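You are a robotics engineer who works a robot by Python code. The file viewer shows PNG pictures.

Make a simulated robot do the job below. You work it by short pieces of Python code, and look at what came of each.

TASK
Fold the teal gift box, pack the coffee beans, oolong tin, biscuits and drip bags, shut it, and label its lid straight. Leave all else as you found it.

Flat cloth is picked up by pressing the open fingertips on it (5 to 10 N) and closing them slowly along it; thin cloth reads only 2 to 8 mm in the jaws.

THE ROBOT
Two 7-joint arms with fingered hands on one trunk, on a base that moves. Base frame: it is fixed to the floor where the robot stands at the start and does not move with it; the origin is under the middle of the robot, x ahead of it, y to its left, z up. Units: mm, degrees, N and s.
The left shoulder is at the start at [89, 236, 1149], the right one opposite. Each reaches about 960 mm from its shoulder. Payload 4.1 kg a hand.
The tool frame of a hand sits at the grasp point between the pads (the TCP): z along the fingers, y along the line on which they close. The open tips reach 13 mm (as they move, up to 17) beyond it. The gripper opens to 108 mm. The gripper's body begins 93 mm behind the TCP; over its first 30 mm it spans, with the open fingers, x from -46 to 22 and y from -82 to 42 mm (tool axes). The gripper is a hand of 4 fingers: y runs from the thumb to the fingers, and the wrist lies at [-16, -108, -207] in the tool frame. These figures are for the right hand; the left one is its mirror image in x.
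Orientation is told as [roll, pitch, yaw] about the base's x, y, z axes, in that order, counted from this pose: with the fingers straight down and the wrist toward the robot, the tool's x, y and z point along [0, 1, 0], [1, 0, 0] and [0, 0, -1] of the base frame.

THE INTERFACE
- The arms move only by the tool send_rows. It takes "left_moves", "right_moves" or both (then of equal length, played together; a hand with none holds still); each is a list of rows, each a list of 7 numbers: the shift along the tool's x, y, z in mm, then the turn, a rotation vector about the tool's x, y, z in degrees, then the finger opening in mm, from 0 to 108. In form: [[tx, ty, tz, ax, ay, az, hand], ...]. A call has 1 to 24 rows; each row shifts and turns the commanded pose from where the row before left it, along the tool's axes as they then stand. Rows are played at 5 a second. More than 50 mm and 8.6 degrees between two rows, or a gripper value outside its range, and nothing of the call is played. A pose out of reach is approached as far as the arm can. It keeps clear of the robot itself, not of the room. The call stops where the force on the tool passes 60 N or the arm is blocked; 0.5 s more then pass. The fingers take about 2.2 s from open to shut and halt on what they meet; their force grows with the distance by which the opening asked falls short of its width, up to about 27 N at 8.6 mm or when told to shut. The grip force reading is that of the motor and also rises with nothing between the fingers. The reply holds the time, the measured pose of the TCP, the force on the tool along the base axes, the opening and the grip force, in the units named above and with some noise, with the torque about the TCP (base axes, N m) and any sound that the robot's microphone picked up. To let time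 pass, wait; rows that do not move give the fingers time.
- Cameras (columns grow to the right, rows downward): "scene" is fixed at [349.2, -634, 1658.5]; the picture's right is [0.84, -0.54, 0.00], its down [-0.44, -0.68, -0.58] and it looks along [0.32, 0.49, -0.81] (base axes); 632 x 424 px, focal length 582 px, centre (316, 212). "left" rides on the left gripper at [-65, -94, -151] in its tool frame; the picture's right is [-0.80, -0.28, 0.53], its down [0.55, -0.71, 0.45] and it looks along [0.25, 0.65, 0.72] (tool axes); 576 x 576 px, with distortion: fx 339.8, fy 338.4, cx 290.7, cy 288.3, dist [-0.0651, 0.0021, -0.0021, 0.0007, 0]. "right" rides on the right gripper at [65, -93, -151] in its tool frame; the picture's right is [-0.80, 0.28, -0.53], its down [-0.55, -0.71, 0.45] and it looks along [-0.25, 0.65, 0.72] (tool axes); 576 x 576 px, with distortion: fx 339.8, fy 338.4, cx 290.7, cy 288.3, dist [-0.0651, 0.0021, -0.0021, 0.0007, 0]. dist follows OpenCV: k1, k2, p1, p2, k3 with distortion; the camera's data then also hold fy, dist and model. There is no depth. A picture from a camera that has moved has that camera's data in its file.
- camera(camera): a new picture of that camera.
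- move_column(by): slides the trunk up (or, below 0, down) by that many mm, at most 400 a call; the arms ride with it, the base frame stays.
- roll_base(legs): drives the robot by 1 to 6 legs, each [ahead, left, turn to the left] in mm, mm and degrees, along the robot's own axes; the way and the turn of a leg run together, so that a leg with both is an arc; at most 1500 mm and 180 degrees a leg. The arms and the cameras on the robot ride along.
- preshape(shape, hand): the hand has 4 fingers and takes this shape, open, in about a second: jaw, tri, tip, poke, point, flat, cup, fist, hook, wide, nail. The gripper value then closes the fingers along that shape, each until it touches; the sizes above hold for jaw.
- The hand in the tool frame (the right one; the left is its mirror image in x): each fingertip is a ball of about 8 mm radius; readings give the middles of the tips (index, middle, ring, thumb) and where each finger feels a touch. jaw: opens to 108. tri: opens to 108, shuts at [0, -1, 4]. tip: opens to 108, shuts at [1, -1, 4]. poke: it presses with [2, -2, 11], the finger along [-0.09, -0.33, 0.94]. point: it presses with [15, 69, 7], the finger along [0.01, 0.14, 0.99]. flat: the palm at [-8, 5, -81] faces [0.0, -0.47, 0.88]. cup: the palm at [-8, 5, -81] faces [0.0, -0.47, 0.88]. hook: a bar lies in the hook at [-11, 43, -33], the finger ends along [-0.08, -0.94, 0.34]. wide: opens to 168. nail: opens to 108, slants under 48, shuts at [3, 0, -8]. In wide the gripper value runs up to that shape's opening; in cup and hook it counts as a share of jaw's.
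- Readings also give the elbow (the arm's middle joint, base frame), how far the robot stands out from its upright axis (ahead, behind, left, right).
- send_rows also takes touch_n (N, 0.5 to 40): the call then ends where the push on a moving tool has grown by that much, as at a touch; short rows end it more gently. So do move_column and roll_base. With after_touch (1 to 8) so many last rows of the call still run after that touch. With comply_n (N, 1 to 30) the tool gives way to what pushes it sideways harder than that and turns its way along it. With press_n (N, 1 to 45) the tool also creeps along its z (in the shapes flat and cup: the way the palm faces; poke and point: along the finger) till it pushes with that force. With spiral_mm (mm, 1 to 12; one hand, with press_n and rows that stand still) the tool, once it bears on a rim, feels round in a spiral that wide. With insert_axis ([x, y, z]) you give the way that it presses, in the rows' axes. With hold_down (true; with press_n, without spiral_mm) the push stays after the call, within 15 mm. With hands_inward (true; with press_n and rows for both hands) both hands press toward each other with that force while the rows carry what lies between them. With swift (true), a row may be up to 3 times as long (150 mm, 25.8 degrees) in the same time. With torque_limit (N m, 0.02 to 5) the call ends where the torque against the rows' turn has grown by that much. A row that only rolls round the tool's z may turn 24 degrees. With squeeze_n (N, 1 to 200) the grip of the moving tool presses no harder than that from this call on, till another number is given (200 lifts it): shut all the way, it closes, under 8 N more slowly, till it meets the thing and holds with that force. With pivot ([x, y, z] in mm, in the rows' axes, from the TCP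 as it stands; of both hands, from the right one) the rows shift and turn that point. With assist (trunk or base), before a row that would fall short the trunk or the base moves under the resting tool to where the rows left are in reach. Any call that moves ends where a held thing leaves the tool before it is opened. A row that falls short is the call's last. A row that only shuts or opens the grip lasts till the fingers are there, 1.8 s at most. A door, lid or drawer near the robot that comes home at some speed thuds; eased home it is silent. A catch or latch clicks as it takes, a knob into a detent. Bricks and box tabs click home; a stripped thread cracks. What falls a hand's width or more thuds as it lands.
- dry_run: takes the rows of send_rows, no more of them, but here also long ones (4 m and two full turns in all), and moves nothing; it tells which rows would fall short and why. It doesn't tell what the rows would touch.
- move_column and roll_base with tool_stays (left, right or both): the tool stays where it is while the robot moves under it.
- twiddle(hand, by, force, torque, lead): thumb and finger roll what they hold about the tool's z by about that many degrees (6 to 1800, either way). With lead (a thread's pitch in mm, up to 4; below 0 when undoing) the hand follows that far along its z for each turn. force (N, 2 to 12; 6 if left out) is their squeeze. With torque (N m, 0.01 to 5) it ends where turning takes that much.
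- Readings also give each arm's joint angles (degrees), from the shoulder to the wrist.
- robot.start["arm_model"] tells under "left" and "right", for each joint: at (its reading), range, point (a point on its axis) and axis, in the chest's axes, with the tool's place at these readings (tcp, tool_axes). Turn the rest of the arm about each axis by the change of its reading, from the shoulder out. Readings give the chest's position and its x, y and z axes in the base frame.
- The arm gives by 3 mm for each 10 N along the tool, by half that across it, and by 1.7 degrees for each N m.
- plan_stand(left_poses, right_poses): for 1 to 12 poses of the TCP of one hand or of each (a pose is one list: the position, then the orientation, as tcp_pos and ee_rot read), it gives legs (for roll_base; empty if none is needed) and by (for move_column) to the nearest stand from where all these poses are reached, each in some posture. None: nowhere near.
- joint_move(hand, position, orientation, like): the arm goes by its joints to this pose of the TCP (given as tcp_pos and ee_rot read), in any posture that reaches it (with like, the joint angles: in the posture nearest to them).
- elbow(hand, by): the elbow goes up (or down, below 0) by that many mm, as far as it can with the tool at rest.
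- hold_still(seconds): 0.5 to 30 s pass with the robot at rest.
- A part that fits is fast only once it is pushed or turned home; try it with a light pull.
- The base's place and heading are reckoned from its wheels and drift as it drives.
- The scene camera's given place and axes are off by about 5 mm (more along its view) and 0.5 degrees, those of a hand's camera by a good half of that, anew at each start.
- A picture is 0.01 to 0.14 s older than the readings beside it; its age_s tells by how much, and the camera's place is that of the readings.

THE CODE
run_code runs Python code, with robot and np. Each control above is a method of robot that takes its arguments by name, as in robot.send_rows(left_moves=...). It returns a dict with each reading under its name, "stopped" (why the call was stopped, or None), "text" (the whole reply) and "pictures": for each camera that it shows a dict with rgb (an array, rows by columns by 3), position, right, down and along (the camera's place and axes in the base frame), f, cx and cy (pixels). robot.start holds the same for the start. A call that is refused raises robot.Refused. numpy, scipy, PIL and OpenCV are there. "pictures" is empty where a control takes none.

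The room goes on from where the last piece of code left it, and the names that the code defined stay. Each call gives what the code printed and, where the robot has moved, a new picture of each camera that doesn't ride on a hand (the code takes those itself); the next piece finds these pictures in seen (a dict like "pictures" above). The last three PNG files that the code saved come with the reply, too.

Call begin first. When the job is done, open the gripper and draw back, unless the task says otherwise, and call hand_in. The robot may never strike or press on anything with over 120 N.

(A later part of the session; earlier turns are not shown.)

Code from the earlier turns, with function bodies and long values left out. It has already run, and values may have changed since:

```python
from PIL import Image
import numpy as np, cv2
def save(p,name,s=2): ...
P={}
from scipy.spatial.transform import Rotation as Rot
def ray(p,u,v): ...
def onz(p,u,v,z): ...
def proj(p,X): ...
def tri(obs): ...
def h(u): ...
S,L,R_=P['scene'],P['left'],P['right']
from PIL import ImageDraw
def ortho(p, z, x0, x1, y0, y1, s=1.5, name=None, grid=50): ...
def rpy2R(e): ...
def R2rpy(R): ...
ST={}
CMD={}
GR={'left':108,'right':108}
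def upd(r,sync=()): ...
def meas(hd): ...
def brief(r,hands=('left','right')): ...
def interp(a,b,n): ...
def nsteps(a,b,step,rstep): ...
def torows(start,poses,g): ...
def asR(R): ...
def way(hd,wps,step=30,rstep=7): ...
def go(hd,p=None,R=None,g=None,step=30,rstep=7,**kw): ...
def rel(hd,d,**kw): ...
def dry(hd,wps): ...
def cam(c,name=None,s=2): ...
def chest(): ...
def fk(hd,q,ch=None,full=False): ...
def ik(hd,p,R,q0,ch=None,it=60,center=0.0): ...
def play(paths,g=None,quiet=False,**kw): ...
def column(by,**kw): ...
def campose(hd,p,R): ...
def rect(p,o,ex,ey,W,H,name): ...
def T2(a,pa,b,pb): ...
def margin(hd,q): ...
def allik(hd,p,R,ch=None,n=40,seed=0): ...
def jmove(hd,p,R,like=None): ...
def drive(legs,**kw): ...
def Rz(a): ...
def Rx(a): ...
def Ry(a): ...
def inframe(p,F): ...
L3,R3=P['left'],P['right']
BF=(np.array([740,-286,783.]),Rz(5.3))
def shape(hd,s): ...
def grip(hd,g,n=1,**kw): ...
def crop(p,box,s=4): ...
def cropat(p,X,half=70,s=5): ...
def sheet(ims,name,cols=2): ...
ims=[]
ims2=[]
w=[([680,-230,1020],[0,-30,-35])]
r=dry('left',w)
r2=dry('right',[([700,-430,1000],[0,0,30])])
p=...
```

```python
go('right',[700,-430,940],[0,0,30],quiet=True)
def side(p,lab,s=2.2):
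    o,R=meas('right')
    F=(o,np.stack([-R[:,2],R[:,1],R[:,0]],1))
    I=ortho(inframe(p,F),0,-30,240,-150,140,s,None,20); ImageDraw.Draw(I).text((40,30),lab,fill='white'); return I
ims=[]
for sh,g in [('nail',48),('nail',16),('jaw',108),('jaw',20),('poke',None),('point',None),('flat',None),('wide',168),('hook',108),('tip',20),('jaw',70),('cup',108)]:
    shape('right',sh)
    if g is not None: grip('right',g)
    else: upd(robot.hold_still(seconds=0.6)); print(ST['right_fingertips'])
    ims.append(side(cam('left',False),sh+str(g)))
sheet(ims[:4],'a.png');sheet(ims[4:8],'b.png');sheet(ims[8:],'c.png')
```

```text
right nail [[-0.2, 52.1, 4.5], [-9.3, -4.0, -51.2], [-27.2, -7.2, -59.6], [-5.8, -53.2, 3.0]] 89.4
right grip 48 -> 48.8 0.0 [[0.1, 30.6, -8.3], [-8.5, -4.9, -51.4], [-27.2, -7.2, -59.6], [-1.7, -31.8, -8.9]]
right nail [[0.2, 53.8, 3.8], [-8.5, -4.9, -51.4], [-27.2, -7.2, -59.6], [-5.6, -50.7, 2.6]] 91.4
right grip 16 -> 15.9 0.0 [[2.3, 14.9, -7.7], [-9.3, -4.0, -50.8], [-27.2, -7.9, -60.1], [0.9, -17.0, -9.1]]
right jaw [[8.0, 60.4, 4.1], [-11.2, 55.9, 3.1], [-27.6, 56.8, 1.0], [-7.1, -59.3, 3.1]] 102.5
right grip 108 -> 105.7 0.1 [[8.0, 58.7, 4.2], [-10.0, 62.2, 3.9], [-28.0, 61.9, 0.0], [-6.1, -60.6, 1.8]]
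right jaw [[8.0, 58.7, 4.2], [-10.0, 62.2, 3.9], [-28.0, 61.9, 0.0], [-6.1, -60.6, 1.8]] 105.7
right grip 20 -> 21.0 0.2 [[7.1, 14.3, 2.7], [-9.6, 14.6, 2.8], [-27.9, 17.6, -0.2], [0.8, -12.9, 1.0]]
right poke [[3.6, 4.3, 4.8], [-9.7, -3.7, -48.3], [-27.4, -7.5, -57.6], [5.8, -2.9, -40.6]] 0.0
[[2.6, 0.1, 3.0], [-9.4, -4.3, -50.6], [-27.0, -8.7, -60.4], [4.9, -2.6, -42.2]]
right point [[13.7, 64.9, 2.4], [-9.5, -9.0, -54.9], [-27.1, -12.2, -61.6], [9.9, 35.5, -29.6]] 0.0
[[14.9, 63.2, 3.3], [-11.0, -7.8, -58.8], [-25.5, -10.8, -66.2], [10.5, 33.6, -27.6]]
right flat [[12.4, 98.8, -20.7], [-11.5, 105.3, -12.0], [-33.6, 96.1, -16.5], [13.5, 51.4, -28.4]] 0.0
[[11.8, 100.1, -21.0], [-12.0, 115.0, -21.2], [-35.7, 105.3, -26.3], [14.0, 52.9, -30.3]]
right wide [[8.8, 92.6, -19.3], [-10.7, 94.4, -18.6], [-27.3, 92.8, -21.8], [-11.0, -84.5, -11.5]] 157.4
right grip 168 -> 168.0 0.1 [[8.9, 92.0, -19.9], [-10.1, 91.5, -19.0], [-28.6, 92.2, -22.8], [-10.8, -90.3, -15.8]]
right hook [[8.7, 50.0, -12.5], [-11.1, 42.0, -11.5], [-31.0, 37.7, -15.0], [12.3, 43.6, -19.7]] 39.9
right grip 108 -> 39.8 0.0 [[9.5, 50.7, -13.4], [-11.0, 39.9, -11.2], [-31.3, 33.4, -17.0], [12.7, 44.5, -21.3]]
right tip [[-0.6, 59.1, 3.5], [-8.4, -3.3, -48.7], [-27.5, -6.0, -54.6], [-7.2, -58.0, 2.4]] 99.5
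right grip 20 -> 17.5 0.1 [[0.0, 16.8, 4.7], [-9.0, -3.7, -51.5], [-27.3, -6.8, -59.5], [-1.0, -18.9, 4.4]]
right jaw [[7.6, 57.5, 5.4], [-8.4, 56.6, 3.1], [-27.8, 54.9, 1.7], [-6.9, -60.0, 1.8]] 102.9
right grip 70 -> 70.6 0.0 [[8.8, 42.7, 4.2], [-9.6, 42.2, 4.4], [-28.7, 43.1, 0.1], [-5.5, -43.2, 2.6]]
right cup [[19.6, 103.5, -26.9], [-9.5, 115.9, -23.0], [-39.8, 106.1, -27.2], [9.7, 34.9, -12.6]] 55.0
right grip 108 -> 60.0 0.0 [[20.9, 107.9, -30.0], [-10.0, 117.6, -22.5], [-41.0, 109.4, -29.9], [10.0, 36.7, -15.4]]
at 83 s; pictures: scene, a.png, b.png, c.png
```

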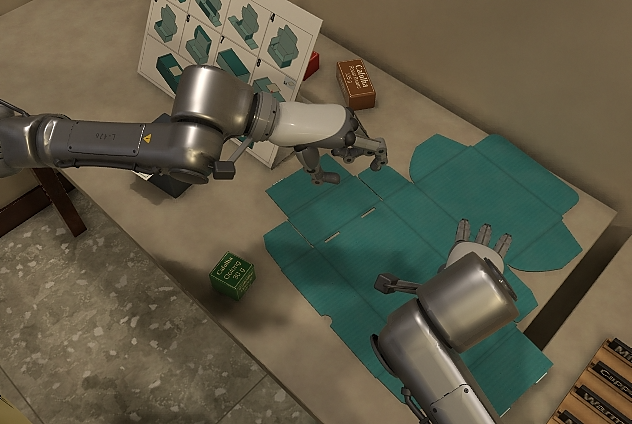

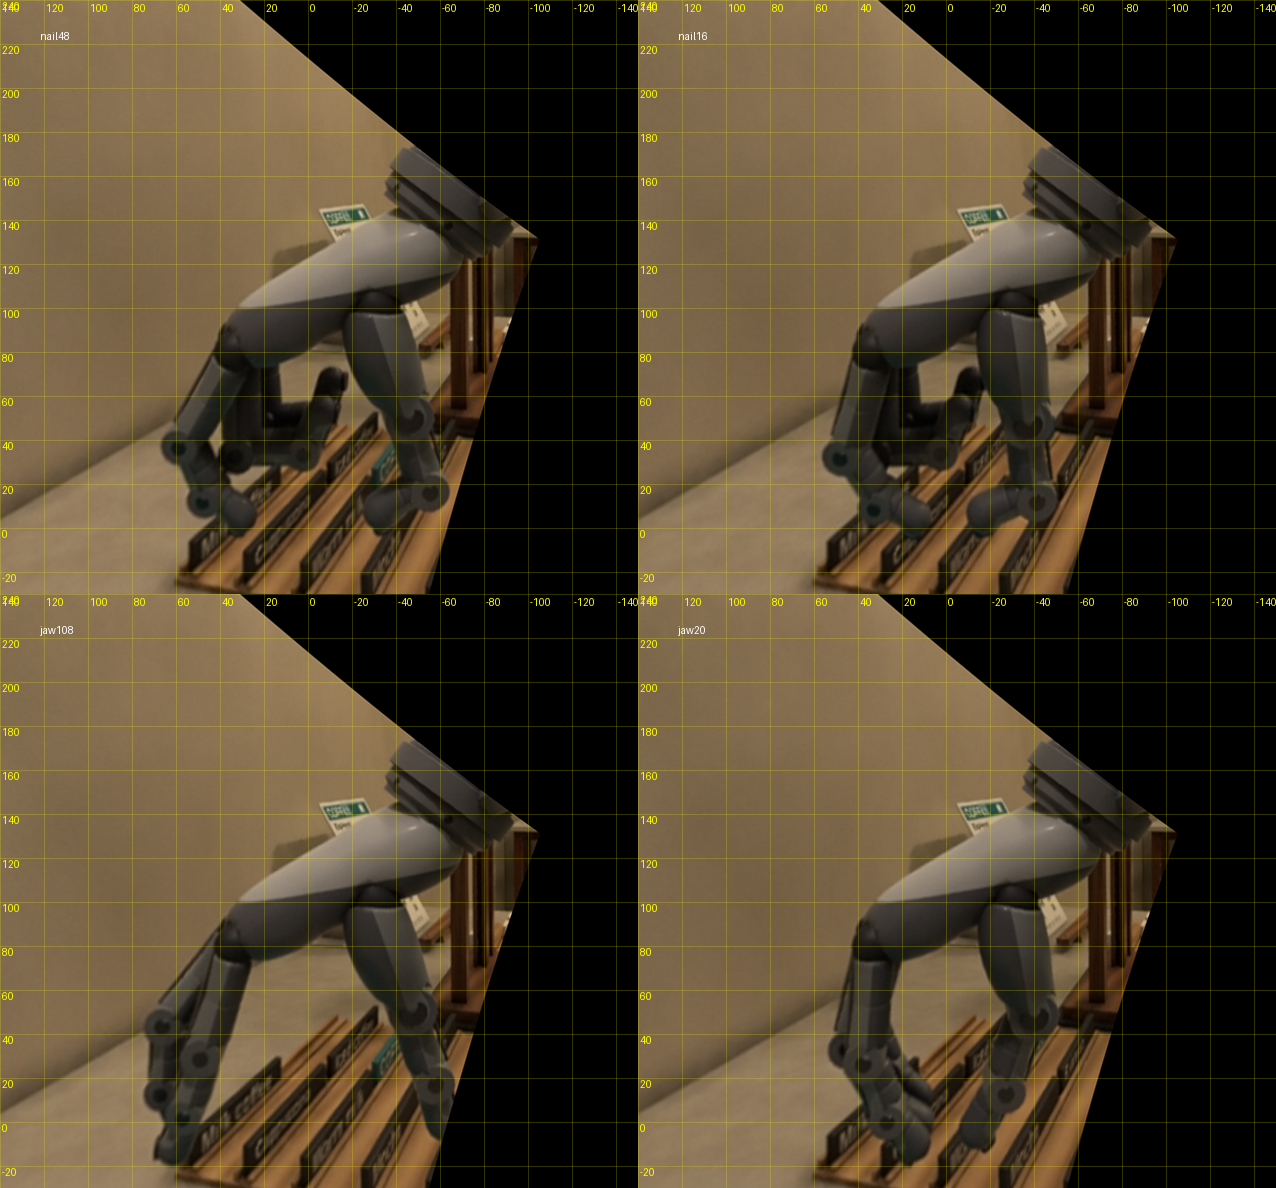

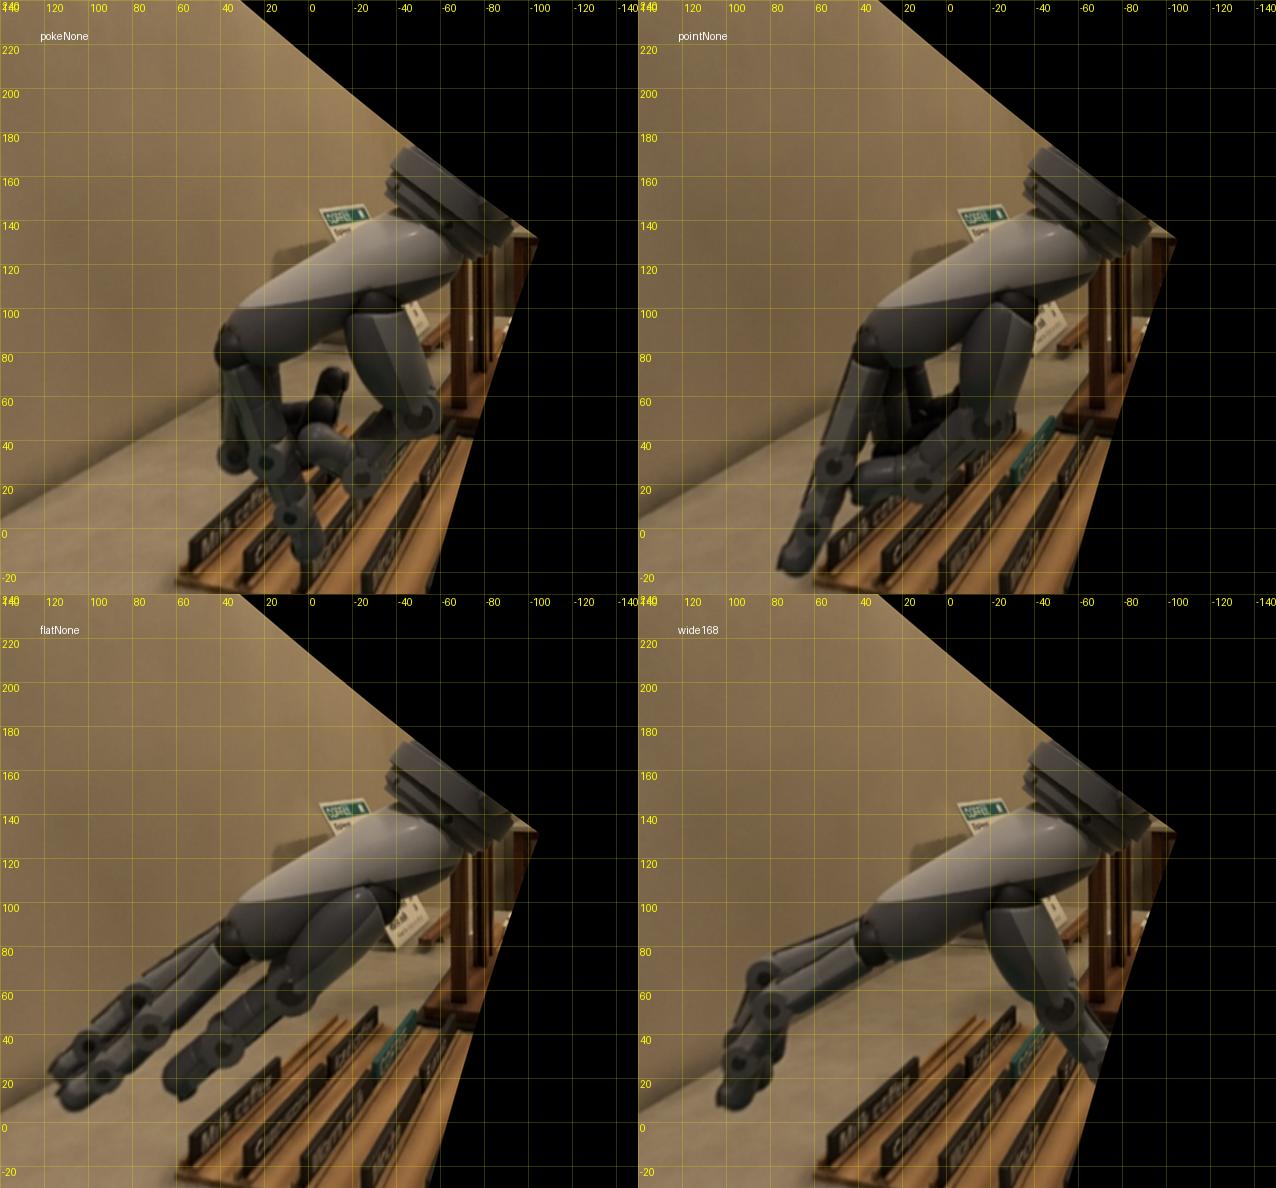

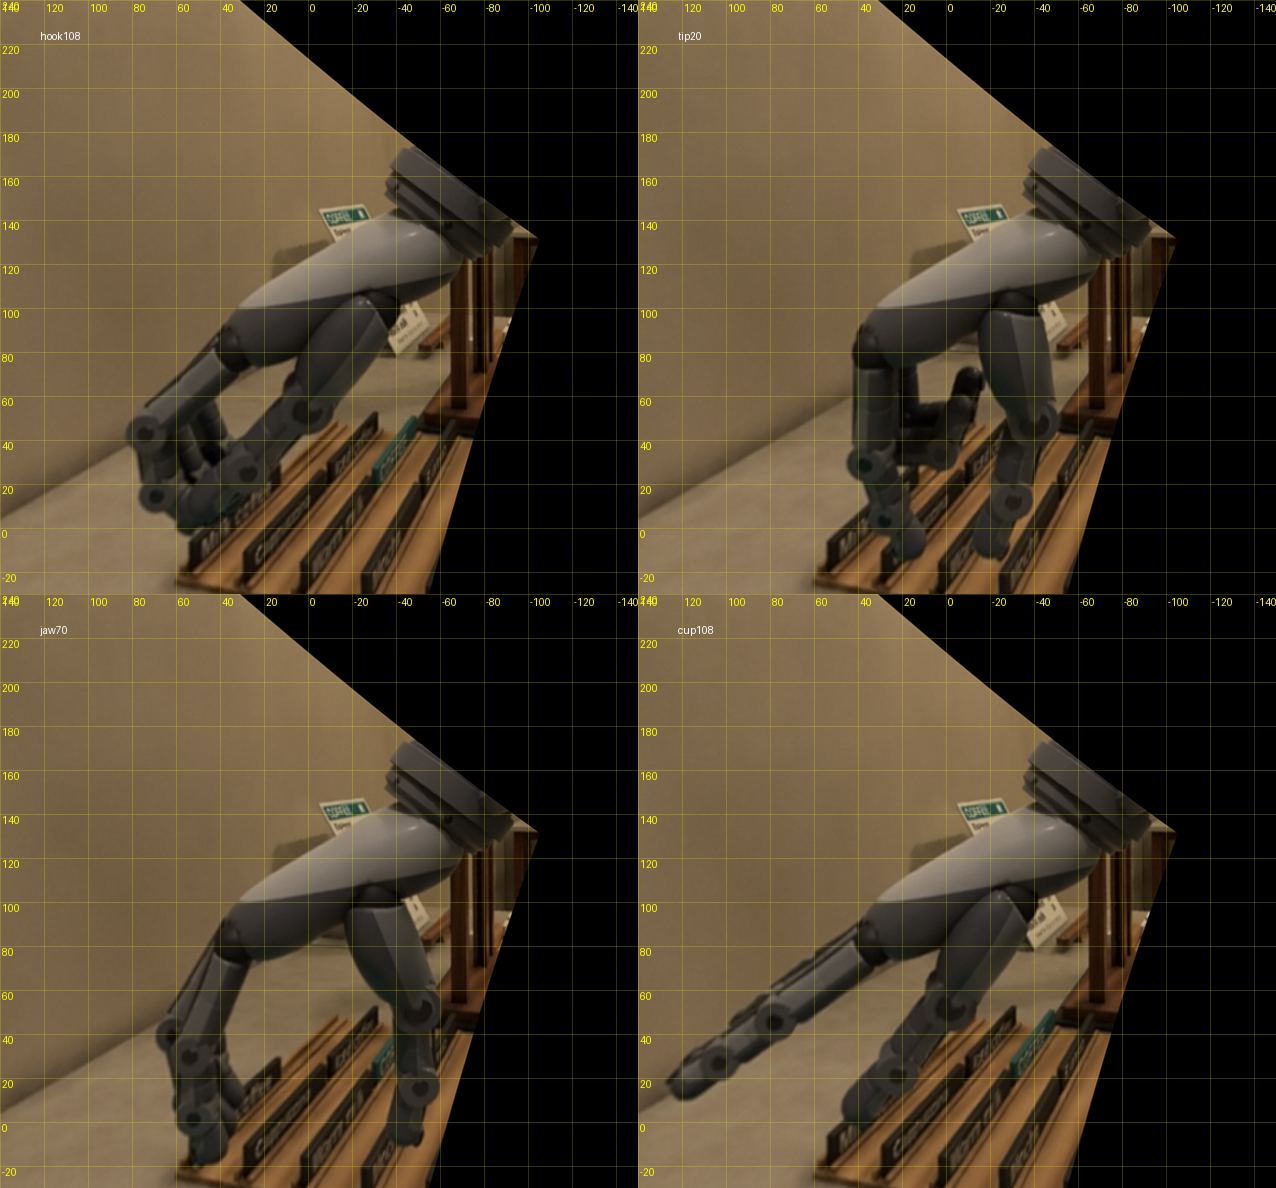

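```python
def safe(hd,wps,g=None,step=30,rstep=7,**kw):
    ps=[];cur=CMD[hd]
    for p,R in wps:
        cur=(np.array(cur[0] if p is None else p,float),cur[1] if R is None else asR(R));ps.append(cur)
    r=robot.dry_run(**{hd+'_moves':torows(CMD[hd],ps,GR[hd])})
    if 'every row' not in r['text']:
        print('NOT MOVED',hd,r['text'].split('\n')[0]); return None
    return play({hd:way(hd,wps,step,rstep)},None if g is None else {hd:g},**kw)
shape('right','poke');shape('left','poke')
CAL={'left':[],'right':[]}
safe('right',[([700,-560,1150],[0,0,30])],quiet=True)
for w in [([700,-180,1100],[0,0,-5]),([720,-200,1050],[0,15,10]),([760,-230,1150],[0,10,-30]),([650,-150,1020],[0,0,-30]),([720,-220,1000],[0,10,-55])]:
    if safe('left',[w],quiet=True):
        robot.hold_still(seconds=0.5); CAL['left'].append(cam('left',False))
safe('left',[([650,-100,1150],[0,0,-10])],quiet=True)
for w in [([720,-450,1120],[0,0,25]),([740,-400,1050],[0,15,0]),([780,-400,1150],[0,10,45]),([700,-440,1000],[0,5,55]),([640,-400,1030],[0,0,0])]:
    if safe('right',[w],quiet=True):
        robot.hold_still(seconds=0.5); CAL['right'].append(cam('right',False))
safe('right',[([700,-600,1150],[0,0,30])],quiet=True)
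S1=cam('scene',False)
sheet([Image.fromarray(p['rgb']) for p in CAL['left']],'a.png',3);sheet([Image.fromarray(p['rgb']) for p in CAL['right']],'b.png',3)
```

```text
right poke [[2.4, 5.9, 5.3], [-10.6, -4.0, -47.8], [-26.5, -6.7, -56.1], [7.4, 0.3, -42.8]] 0.0
left poke [[3.4, 37.8, 8.4], [9.5, -3.9, -44.9], [26.8, -8.1, -54.1], [-8.5, 27.8, -11.9]] 0.0
at 116 s; pictures: scene, a.png, b.png
```

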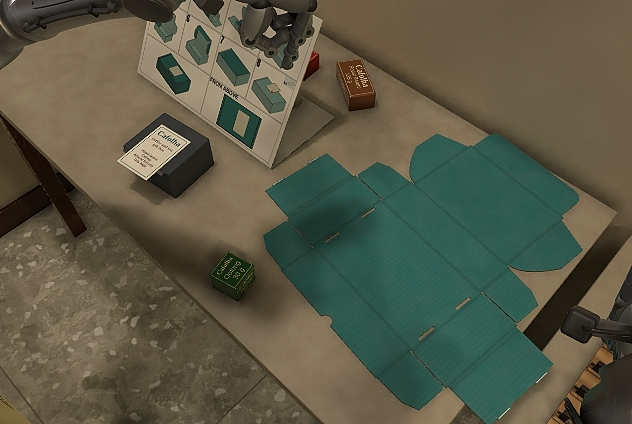

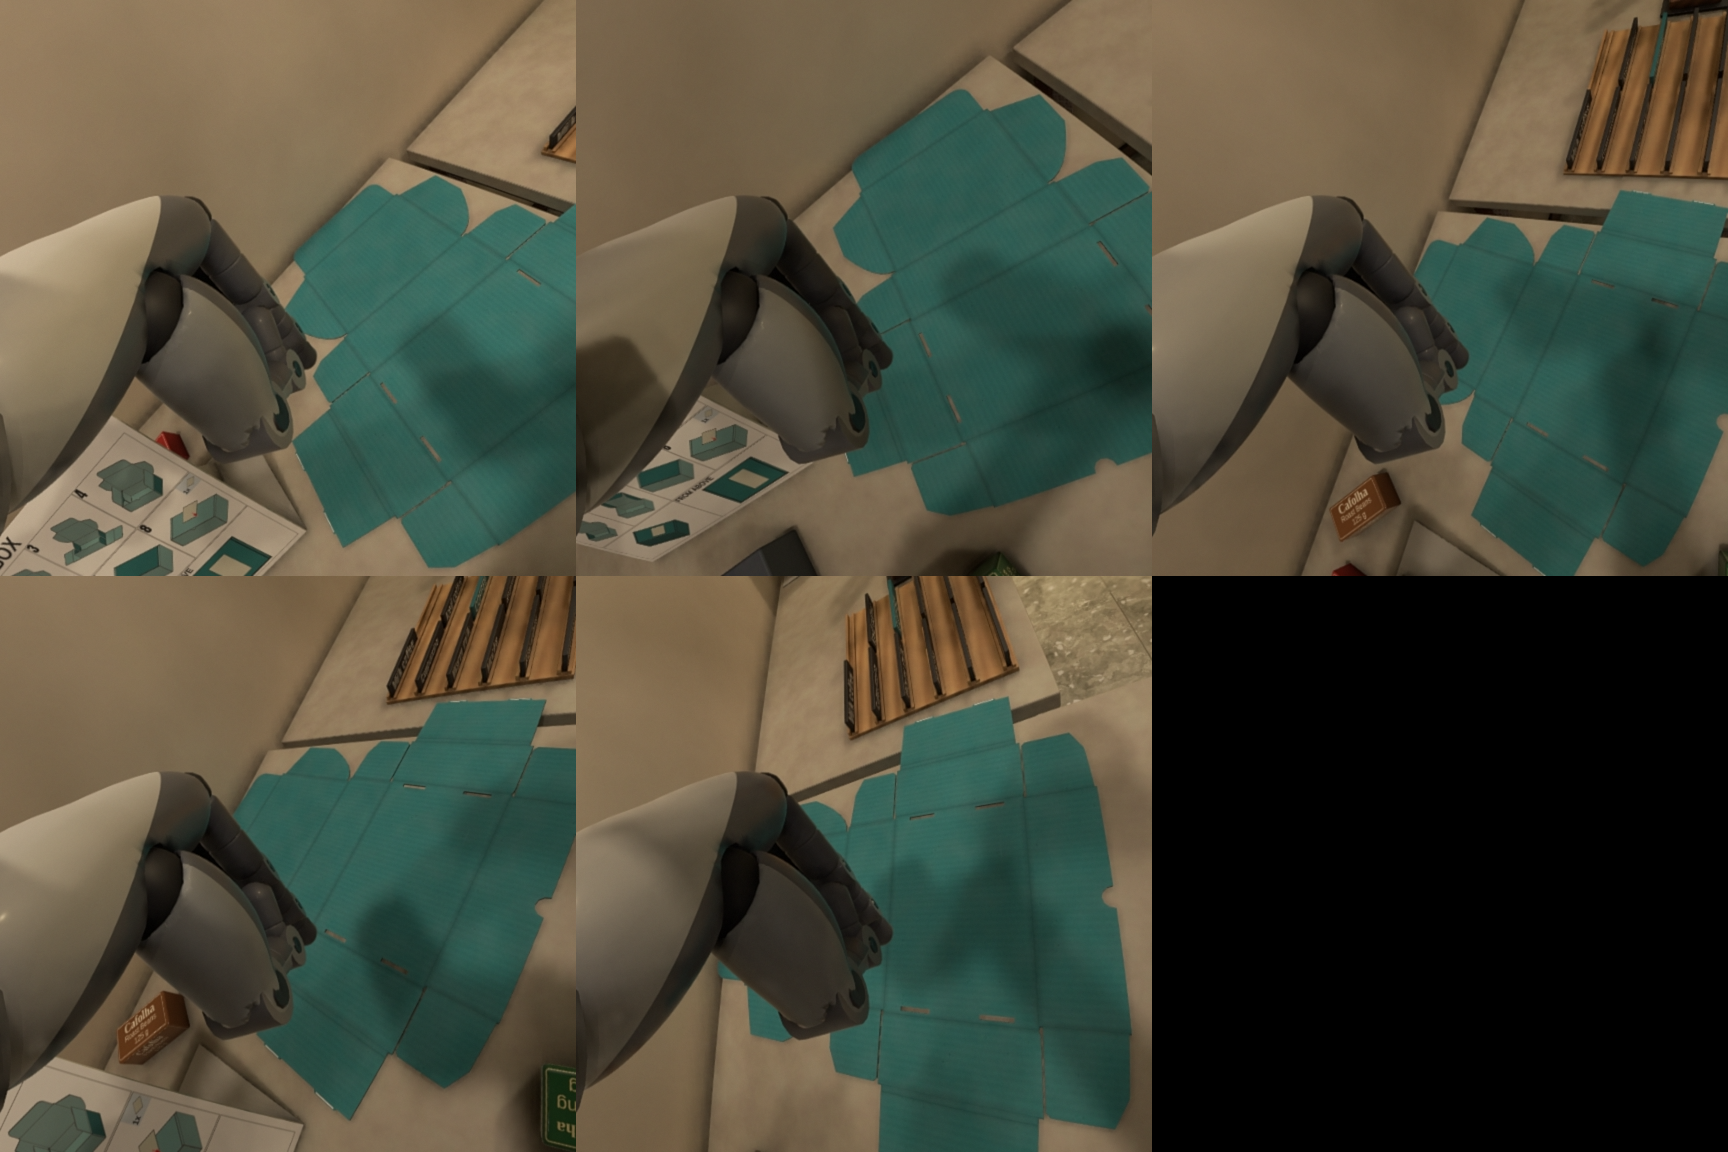

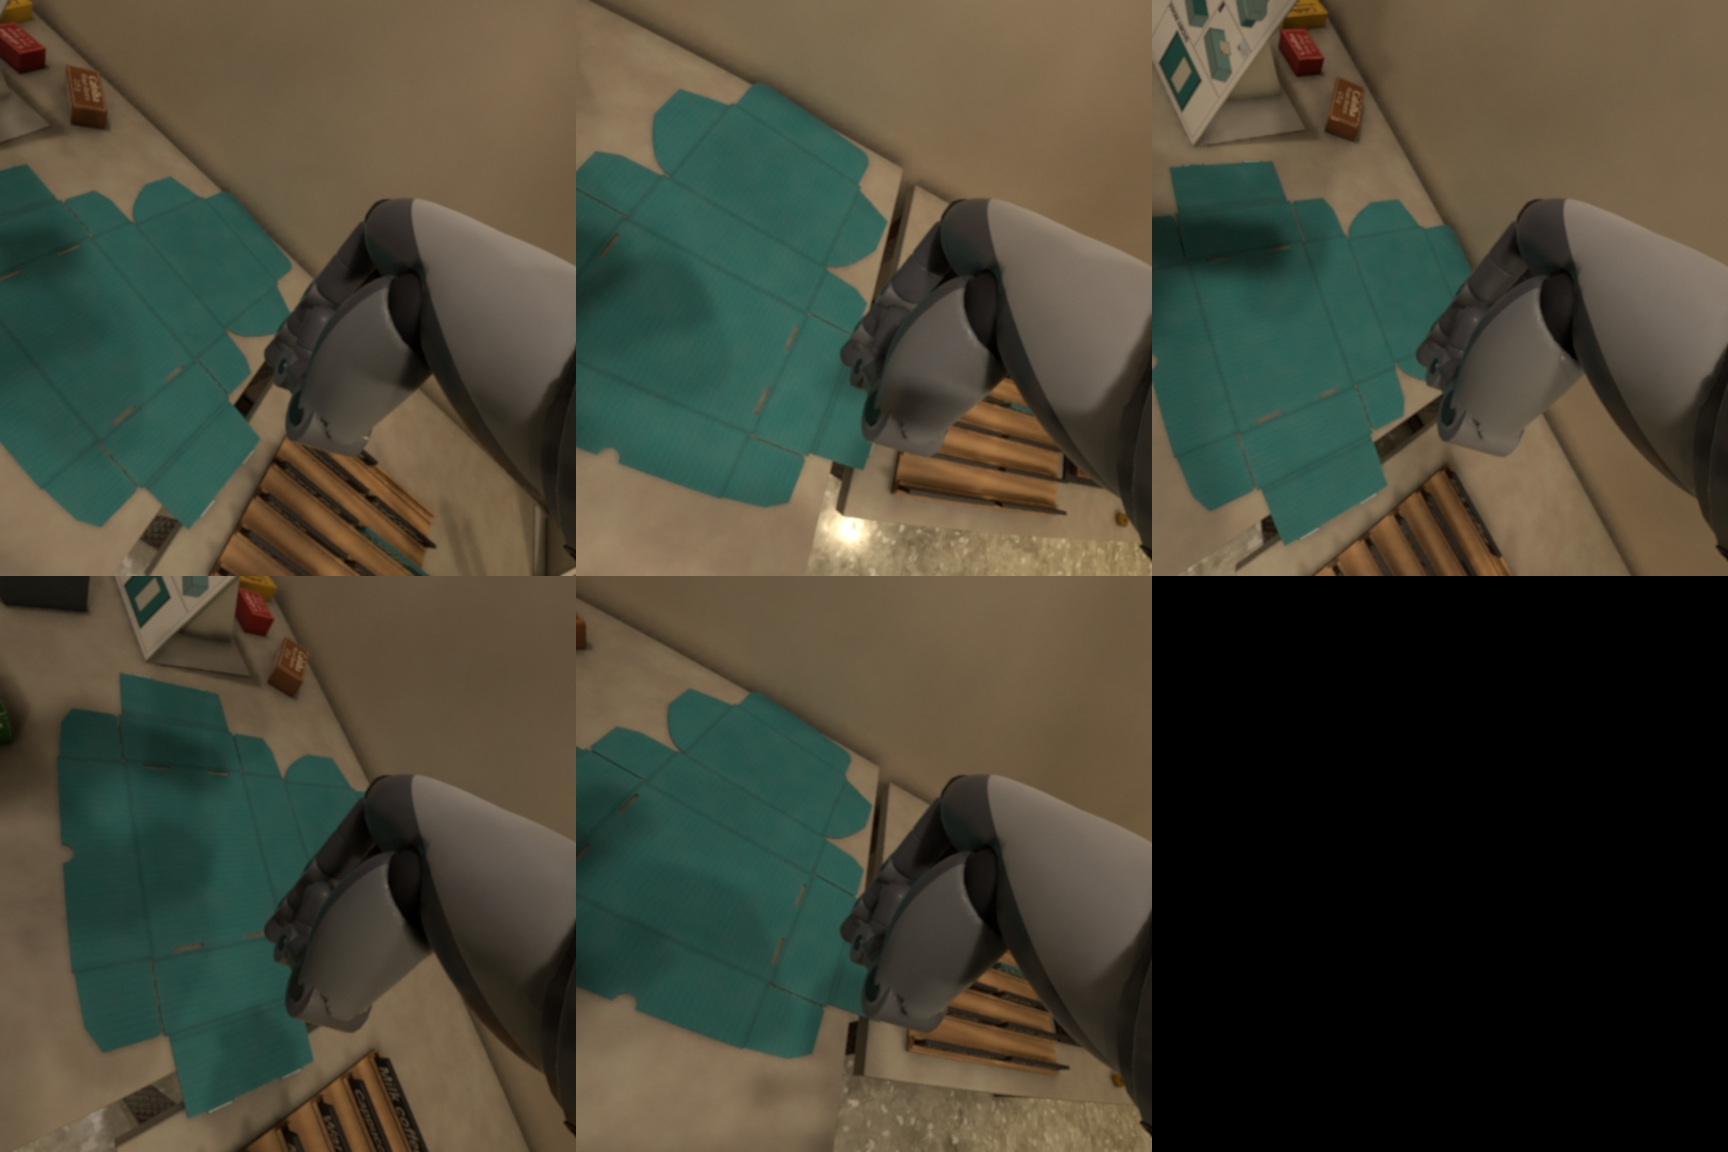

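```python
def tips(hd):
    p,R=meas(hd); return p+np.array(ST[hd+'_fingertips'])@R.T
def still(t=0.6):
    r=upd(robot.hold_still(seconds=t)); return r
def touchz(hd,dz=25,n=2.0,step=1.5,**kw):
    r=rel(hd,[0,0,-dz],step=step,touch_n=n,quiet=True,**kw); return r
for xy in [(575,-420),(640,-400)]:
    safe('right',[([xy[0],xy[1],860],[0,0,25]),([xy[0],xy[1],810],None)],quiet=True)
    r=touchz('right')
    print(r['text'])
    for k in range(2):
        r=still(1.0); print(ST['right_contact_force'],ST['right_tcp_pos'],tips('right')[0])
    rel('right',[0,0,30],quiet=True)
```

```text
t=123.3 stop=stopped in row 15 (right hand): the force on the tool changed by as much as was asked; the commanded pose now lies on the row's line, as far along as the tool got
  right p=[577.2, -419.8, 792.6] r=[0.0, -0.1, 25.4] F=[0.0, 0.6, -0.3] w=0.0 gf=0.0
  > right joints allow a turn about the tool's z of: [80.0, -360.0]
  > stopped in row 15 (right hand): the force on the tool changed by as much as was asked; the commanded pose now lies on the row's line, as far along as the tool got
time: 123.3
left_tcp_pos: [652.3, -98.4, 1149.4]
left_ee_rot: [0.1, -0.2, -10.3]
left_contact_force: [0.6, -0.5, -0.5]
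left_ft_torque: [-0.01, -0.01, -0.01]
left_gripper_width: 0.0
left_grip_force: 0.0
left_shape: poke
left_fingertips: [[-2.5, 0.5, 2.5], [10.5, -4.5, -51.1], [26.6, -6.9, -60.6], [-6.0, -2.5, -44.3]]
left_joint angles: [49.2, 56.7, -29.8, 125.8, 60.2, -88.2, 41.4]
left_elbow: [311.3, 128.3, 1192.7]
right_tcp_pos: [577.2, -419.8, 792.6]
right_ee_rot: [0.0, -0.1, 25.4]
right_contact_force: [0.0, 0.6, -0.3]
right_ft_torque: [0.01, 0.0, -0.01]
right_gripper_width: 0.0
right_grip_force: 0.0
right_shape: poke
right_fingertips: [[3.1, -0.9, 2.3], [-9.2, -3.9, -51.8], [-26.8, -7.1, -59.6], [6.0, -3.3, -43.6]]
right_joint angles: [26.1, 37.7, -74.1, 118.2, -1.5, -74.4, 74.5]
right_elbow: [432.1, -817.3, 1005.2]
right joints allow a turn about the tool's z of: [80.0, -360.0]
trunk travel left (down, up): [-794.0, 146.0]
robot x, y, heading: [98.3, -447.8, 12.5]
stands out: [671.0, 289.0, 592.0, 505.0]
chest position: [98.3, -441.8, 1287.4]
chest axes: [[0.9766, 0.2149, -0.0037], [-0.2149, 0.9766, -0.0005], [0.0035, 0.0013, 1.0]]
stopped in row 15 (right hand): the force on the tool changed by as much as was asked; the commanded pose now lies on the row's line, as far along as the tool got
[-0.1, 0.0, -0.7] [574.2, -418.8, 792.4] [ 573.6 -415.3  789.6]
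[-0.4, 0.4, 0.1] [574.2, -418.8, 792.4] [ 573.6 -415.3  789.6]
t=130.2 stop=stopped in row 12 (right hand): the force on the tool changed by as much as was asked; the commanded pose now lies on the row's line, as far along as the tool got
  right p=[637.9, -398.9, 795.5] r=[0.1, 0.0, 24.8] F=[-0.4, 0.0, 0.4] w=0.0 gf=0.0
  > right_touch: [[5.3, 4.2, 11.2], -, -, -]
  > right joints allow a turn about the tool's z of: [80.0, -70.0]
  > stopped in row 12 (right hand): the force on the tool changed by as much as was asked; the commanded pose now lies on the row's line, as far along as the tool got
time: 130.2
left_tcp_pos: [652.3, -98.3, 1149.4]
left_ee_rot: [0.1, -0.2, -10.3]
left_contact_force: [-0.5, 0.6, -0.6]
left_ft_torque: [0.04, -0.01, -0.01]
left_gripper_width: 0.0
left_grip_force: 0.0
left_shape: poke
left_fingertips: [[-2.5, 0.5, 2.5], [10.5, -4.5, -51.1], [26.6, -6.9, -60.6], [-6.0, -2.5, -44.3]]
left_joint angles: [49.1, 56.7, -29.8, 125.8, 60.1, -88.2, 41.4]
left_elbow: [311.3, 128.3, 1192.7]
right_tcp_pos: [637.9, -398.9, 795.5]
right_ee_rot: [0.1, 0.0, 24.8]
right_contact_force: [-0.4, 0.0, 0.4]
right_ft_torque: [0.01, 0.0, 0.03]
right_gripper_width: 0.0
right_grip_force: 0.0
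right_shape: poke
right_fingertips: [[1.9, 0.7, 2.5], [-9.2, -3.9, -51.8], [-26.8, -7.1, -59.6], [6.0, -3.3, -43.6]]
right_touch: [[5.3, 4.2, 11.2], -, -, -]
right_joint angles: [31.2, 35.1, -70.6, 110.1, 5.1, -70.6, 71.4]
right_elbow: [461.0, -790.3, 1017.1]
right joints allow a turn about the tool's z of: [80.0, -70.0]
trunk travel left (down, up): [-794.0, 146.0]
robot x, y, heading: [98.3, -447.8, 12.5]
stands out: [671.0, 289.0, 592.0, 485.0]
chest position: [99.2, -441.4, 1287.2]
chest axes: [[0.9766, 0.2149, -0.0038], [-0.2149, 0.9766, -0.0006], [0.0036, 0.0014, 1.0]]
stopped in row 12 (right hand): the force on the tool changed by as much as was asked; the commanded pose now lies on the row's line, as far along as the tool got
[-0.4, 0.7, -0.5] [637.8, -399.1, 795.4] [ 635.9 -396.8  792.6]
[-0.5, -0.1, -0.5] [637.7, -399.0, 795.5] [ 635.8 -396.7  792.7]
at 133 s; pictures: scene
```

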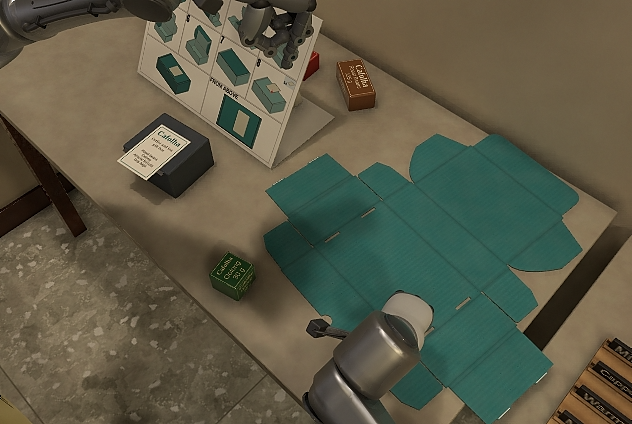

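```python
from scipy.optimize import least_squares
from scipy.ndimage import map_coordinates, gaussian_filter
D=dict(a=81.,b=124.5,H=75.,be=122.5,Hs=75.5,sp=7.,Hi=72.,Ll=157.,bl=114.,Ht=68.,bt=109.,ear=76.,wing=64.)
def T(R=np.eye(3),t=(0,0,0)):
    M=np.eye(4);M[:3,:3]=R;M[:3,3]=t;return M
def hinge(par,o,yaw,ang): # child x = outward, y along the crease, z = inner face normal
    return par@T(Rz(yaw),[o[0],o[1],0])@T(Ry(-ang))
NAMES=['F','B','FL','FR','BL','BR','L','Ls','Li','R','Rs','Ri','lid','WL','WR','tuck']
def panels(A,M0=np.eye(4),D=D):
    g=lambda k:A.get(k,0.);a,b,H,be=D['a'],D['b'],D['H'],D['be'];o={}
    rc=lambda l,w:[(0,-w),(l,-w),(l,w),(0,w)]
    o['base']=(M0,[(-a,-b),(a,-b),(a,b),(-a,b)])
    F=hinge(M0,(-a,0),180,g('F'));B=hinge(M0,(a,0),0,g('B'))
    o['F']=(F,[(0,-be),(H,-be),(H,-11),(H-8,-7),(H-10,0),(H-8,7),(H,11),(H,be),(0,be)]);o['B']=(B,rc(H,be))
    E=D['ear'];ear=[(0,3),(E-4,3),(E,7),(E,57),(E-24,69),(0,72)]
    for k,par,s in(('FL',F,-1),('FR',F,1),('BL',B,1),('BR',B,-1)):
        o[k]=(hinge(par,(0,s*be),90*s,g(k)),[(x,-s*y) for x,y in ear])
    for k,s in(('L',1),('R',-1)):
        M=hinge(M0,(0,s*b),90*s,g(k));o[k]=(M,rc(D['Hs'],a))
        M=hinge(M,(D['Hs'],0),0,g(k+'s'));o[k+'s']=(M,rc(D['sp'],78))
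        M=hinge(M,(D['sp'],0),0,g(k+'i'));o[k+'i']=(M,[(0,-78),(D['Hi'],-75.5),(D['Hi'],75.5),(0,78)])
    Ld=hinge(B,(H,0),0,g('lid'));o['lid']=(Ld,rc(D['Ll'],D['bl']))
    W=D['wing'];wg=[(0,2),(12,5),(24,13),(36,26),(48,43),(W,69),(W,127),(0,149)]
    for k,s in(('WL',1),('WR',-1)): o[k]=(hinge(Ld,(0,s*D['bl']),90*s,g(k)),[(x,-s*y) for x,y in wg])
    Ht,bt=D['Ht'],D['bt']
    o['tuck']=(hinge(Ld,(D['Ll'],0),0,g('tuck')),[(0,-bt),(Ht-22,-bt),(Ht-11,-bt+3),(Ht-3,-bt+11),(Ht,-bt+22),(Ht,bt-22),(Ht-3,bt-11),(Ht-11,bt-3),(Ht-22,bt),(0,bt)])
    return o
def pp(pan,k,pts):
    M=pan[k][0];pts=np.atleast_2d(np.array(pts,float))
    if pts.shape[1]==2: pts=np.c_[pts,np.zeros(len(pts))]
    return pts@M[:3,:3].T+M[:3,3]
def tealness(p):
    im=p['rgb'].astype(float); return (im[...,1]-im[...,0])/60
def corr(p,x):
    C=np.stack([p['right'],p['down'],p['along']],1); C2=C@Rot.from_rotvec(np.radians(x[3:6])).as_matrix()
    d=dict(p);d['position']=np.array(p['position'])+C@x[:3];d['right'],d['down'],d['along']=C2.T;return d
# outer edges (panel, index of first vertex)
OUT={'F':[1,6],'FL':[2,3,4],'FR':[2,3,4],'BL':[2,3,4],'BR':[2,3,4],'Li':[0,1,2],'Ri':[0,1,2],'WL':[5,6],'WR':[5,6],'tuck':[0,4,8]}
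def edgepts(pan,OUT=OUT,sp=8):
    X=[];N=[]
    for k,ids in OUT.items():
        poly=np.array(pan[k][1],float);c=poly.mean(0)
        for i in ids:
            p0,p1=poly[i],poly[(i+1)%len(poly)];d=p1-p0;n=np.array([d[1],-d[0]])/np.linalg.norm(d)
            if n@(p0-c)<0:n=-n
            m={'F':10,'Li':7,'Ri':7,'tuck':8}.get(k,4)
            for f in (np.arange(m)+.5)/m*.8+.1:
                q=p0+d*f;X.append(pp(pan,k,q)[0]);N.append(pp(pan,k,q+n)[0]-X[-1])
    return np.array(X),np.array(N)
def findedges(p,X,N,w=7):
    im=p['rgb'].astype(float);t=tealness(p);uv=proj(p,X);n=proj(p,X+N)-uv;t2=proj(p,X+np.cross(N,[0,0,1]))-uv
    t2/=np.linalg.norm(t2,axis=1,keepdims=True);nn=np.c_[t2[:,1],-t2[:,0]];nn*=np.sign((nn*n).sum(1))[:,None]
    s=np.arange(-w,w+.01,.25);out=[]
    for i in range(len(X)):
        q=uv[i]+s[:,None]*nn[i]
        if q.min()<2 or q[:,0].max()>im.shape[1]-3 or q[:,1].max()>im.shape[0]-3: continue
        v=map_coordinates(t,[q[:,1],q[:,0]],order=1)
        hi,lo=v[:5].mean(),v[-5:].mean()
        if hi<0.45 or lo>-0.18: continue
        j=np.where(v<(hi+lo)/2)[0][0]
        if j==0 or (v[j+6:]>(hi+lo)/2).any(): continue
        f=(v[j-1]-(hi+lo)/2)/(v[j-1]-v[j]); out.append((i,q[j-1]+(q[j]-q[j-1])*f,nn[i]))
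    return out
views=[('left',p) for p in CAL['left']+[L3]]+[('right',p) for p in CAL['right']+[R3]]+[('scene',S1)]
DK=['b','a','Ht','ear','wing','bt']
def unpack(x):
    D2=dict(D)
    for i,k in enumerate(DK): D2[k]+=x[22+i]
    return {'left':x[0:6],'right':x[6:12],'scene':x[12:18]},T(Rz(x[20]),[x[18],x[19],x[21]]),D2
x=np.zeros(28);x[18:22]=[738,-286,5.3,783]
for w in(8,5,4):
    cc,M0,D2=unpack(x);X,N=edgepts(panels({},M0,D2))
    ob=[findedges(corr(p,cc[c]),X,N,w) for c,p in views]
    def res(x):
        cc,M0,D2=unpack(x);X,N=edgepts(panels({},M0,D2));r=[]
        for (c,p),o in zip(views,ob):
            uv=proj(corr(p,cc[c]),X[[i for i,_,_ in o]]);r+=list(((uv-np.array([q for _,q,_ in o]))*np.array([n for _,_,n in o])).sum(1))
        pr=np.r_[x[0:3]/3,x[3:6]/.3,x[6:9]/3,x[9:12]/.3,x[12:15]/8,x[15:18]/.7,(x[21]-782.5)/.3,x[22:]/2]*2
        return np.r_[r,pr]
    s=least_squares(res,x,loss='soft_l1',f_scale=1.);x=s.x
    print([len(o) for o in ob],np.sqrt(np.mean(s.fun**2)))
np.set_printoptions(precision=2);print(x);np.set_printoptions(precision=1)
CC,M0,D2=unpack(x);print(D2)
```

```text
[91, 81, 82, 82, 93, 97, 91, 79, 87, 81, 76, 92, 125] 0.5189702451888104
[101, 80, 90, 88, 99, 101, 91, 80, 93, 80, 81, 92, 130] 0.48566604112271244
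[96, 73, 89, 88, 99, 97, 91, 80, 92, 72, 82, 89, 129] 0.44125034284368725
[  -0.64   -0.08    4.27    0.16    0.06    0.12    2.35    0.82   -1.72    0.08   -0.11    0.07    0.46   -0.6     0.99   -0.      0.22    0.7   740.7
 -286.65    4.96  782.3     0.92    0.02    0.37    0.22    1.17   -0.08]
{'a': np.float64(81.0172328511066), 'b': np.float64(125.41975155535839), 'H': 75.0, 'be': 122.5, 'Hs': 75.5, 'sp': 7.0, 'Hi': 72.0, 'Ll': 157.0, 'bl': 114.0, 'Ht': np.float64(68.36674482886846), 'bt': np.float64(108.92343277072877), 'ear': np.float64(76.2181765162377), 'wing': np.float64(65.16867292551889)}
at 133 s; pictures: none, as the robot has not moved
```

```python
D.update({k:float(v) for k,v in D2.items()}); M0w=M0.copy()
def cam(c,name=False,s=2):
    p=corr(robot.camera(camera=c)['pictures'][c],CC[c]); P[c]=p
    if name: save(p,name,s)
    return p
ZT=780.5
CL=[corr(p,CC['left']) for p in CAL['left']];CR=[corr(p,CC['right']) for p in CAL['right']];S1c=corr(S1,CC['scene']);R_c=corr(R_,CC['right'])
c1=onz(S1c,h(1234),h(423),ZT);print('far right corner',c1,onz(CL[1],990-576,56,ZT))
print('2nd table far corner',tri([(CL[1],1013-576,48),(CL[2],1448-1152,201),(CR[1],916-576,186),(CR[4],889-576,783-576)]))
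print('2nd table near corner',tri([(CR[1],843-576,513),(CR[4],856-576,1074-576),(corr(R3,CC['right']),h(136),h(994))]))
TF=(np.array([522,-560,ZT]),Rz(13.3))
ortho(inframe(S1c,TF),0,-50,700,-150,1000,1.3,'o1.png')
```

```text
far right corner [1156.9 -418.5  780.5] [1155.  -418.6  780.5]
2nd table far corner (array([1172.6, -461.6,  753.4]), [0.8, 4.7, 3.4, 0.7])
2nd table near corner (array([ 629.4, -584.9,  745.5]), [4.1, 3.8, 0.4])
at 133 s; pictures: o1.png
```

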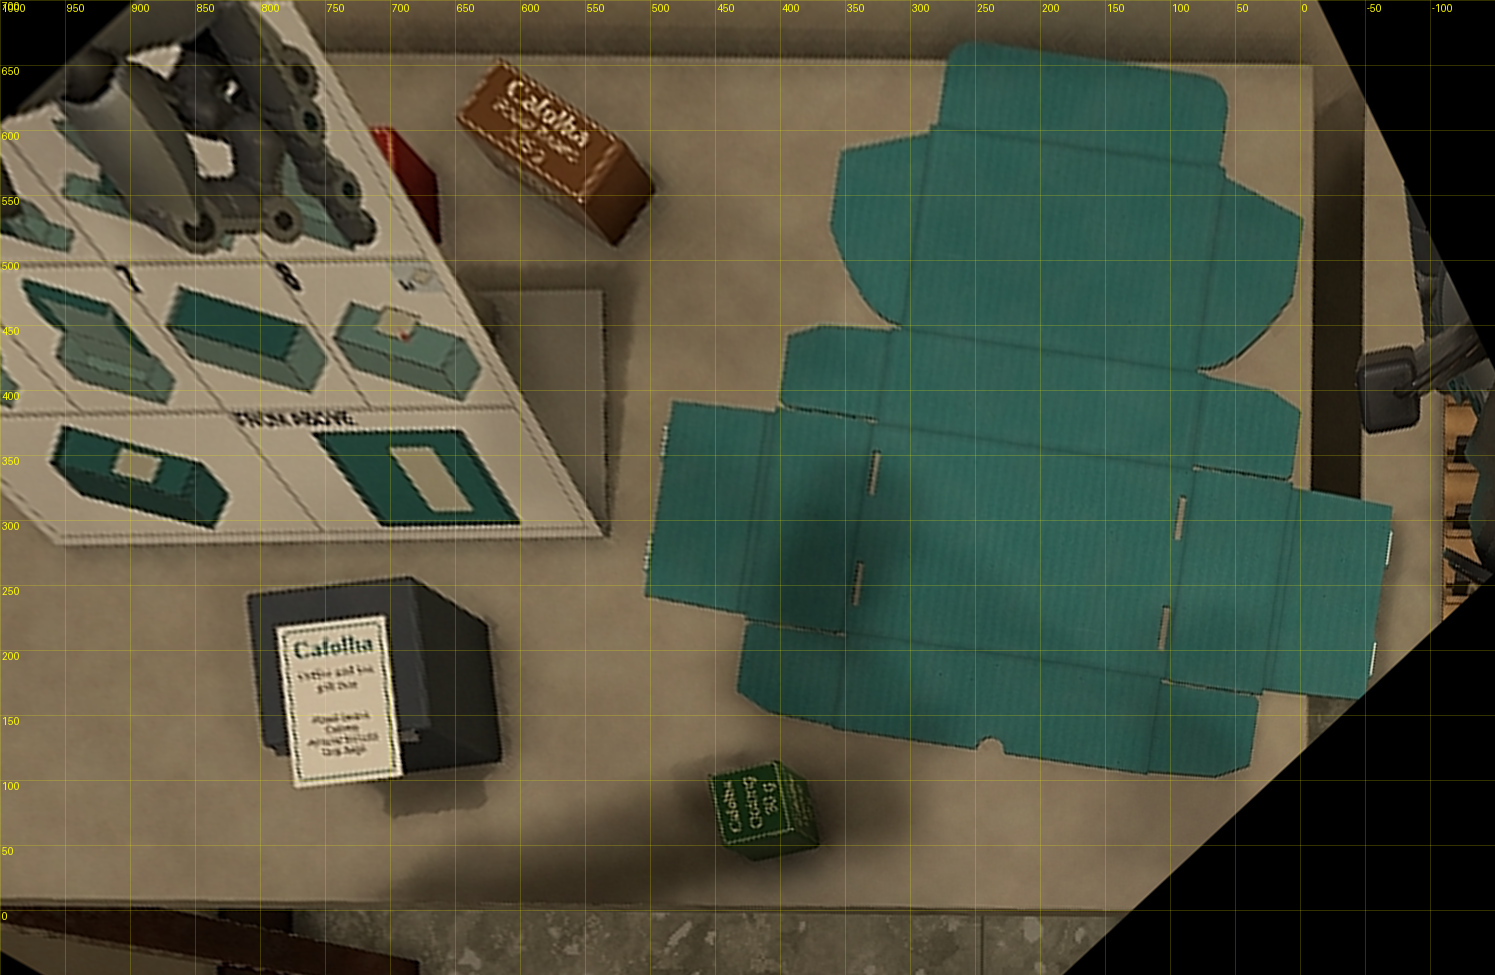

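```python
TF=(np.array([523,-564,ZT]),Rz(12.85))
def toT(p): return TF[1].T@(np.array(p,float)-TF[0])
def toB(p): return TF[1]@np.array(p,float)+TF[0]
def meas(hd): return toT(ST[hd+'_tcp_pos']),TF[1].T@rpy2R(ST[hd+'_ee_rot'])
def force(hd): return TF[1].T@np.array(ST[hd+'_contact_force'])
def chest(): return toT(ST['chest position']),TF[1].T@np.array(ST['chest axes'],float).T
def upd(r,sync=()):
    for k in('left_touch','right_touch'): ST.pop(k,None)
    for k,v in r.items():
        if k!='pictures': ST[k]=v
    for hd in sync: CMD[hd]=meas(hd)
    return r
def brief(r,hands=('left','right')):
    s='t=%.1f stop=%s'%(r.get('time',0),(r.get('stopped') or '')[:70])
    for hd in hands:
        p,R=meas(hd); s+='\n  %s p=%s r=%s F=%s w=%s gf=%s q=%s'%(hd,p,R2rpy(R),force(hd),ST[hd+'_gripper_width'],ST[hd+'_grip_force'],np.round(ST[hd+'_joint angles']).astype(int))
    known=('time','left_tcp','left_ee','left_contact_force','left_ft','left_grip','left_shape','left_fingertips','left_joint','left_elbow','right_tcp','right_ee','right_contact_force','right_ft','right_grip','right_shape','right_fingertips','right_joint','right_elbow','trunk tr','robot x','stands out','chest','left joints allow','right joints allow')
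    for l in r['text'].split('\n'):
        if l.strip() and not l.startswith(known) and not(l.startswith('stopped in row') and 'as much as was asked' in l): s+='\n  > '+l
    print(s)
def jmove(hd,p,R,like=None):
    e=R2rpy(TF[1]@asR(R)); kw={} if like is None else {'like':[float(x) for x in like]}
    r=upd(robot.joint_move(hand=hd,position=[float(x) for x in toB(p)],orientation=[float(x) for x in e],**kw),(hd,)); brief(r,(hd,)); return r
def cam(c,name=False,s=2):
    p=inframe(corr(robot.camera(camera=c)['pictures'][c],CC[c]),TF); P[c]=p
    if name: save(p,name,s)
    return p
for hd in CMD: CMD[hd]=(toT(CMD[hd][0]),TF[1].T@CMD[hd][1])
BM=T(TF[1].T@M0w[:3,:3],toT(M0w[:3,3])); print(BM, CMD, chest()[0])
safe('right',[([80,60,150],None),([200,-100,300],[0,0,15])],quiet=True)
safe('left',[([90,440,200],[0,10,-20])])
p=cam('left','left.png');sc=cam('scene')
crop(sc,(190,230,290,320),8).save('a.png')
```

```text
[[  1.    0.1   0.  273.9]
 [ -0.1   1.    0.  222. ]
 [  0.    0.    1.    1.8]
 [  0.    0.    0.    1. ]] {'left': (array([227. , 424.1, 369.5]), array([[ 0.4,  0.9,  0. ],
       [ 0.9, -0.4,  0. ],
       [-0. , -0. , -1. ]])), 'right': (array([148.7, 135.4,  45. ]), array([[-0.2,  1. , -0. ],
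       [ 1. ,  0.2,  0. ],
       [ 0. ,  0. , -1. ]]))} [-386.   213.8  506.7]
t=138.5 stop=
  left p=[ 92.4 440.5 197.3] r=[  0.1   9.7 -20.1] F=[ 0.1 -0.9  0.2] w=0.0 gf=0.1 q=[ 26  59 -38 141  43 -87  50]
at 138 s; pictures: scene, left.png, a.png
```

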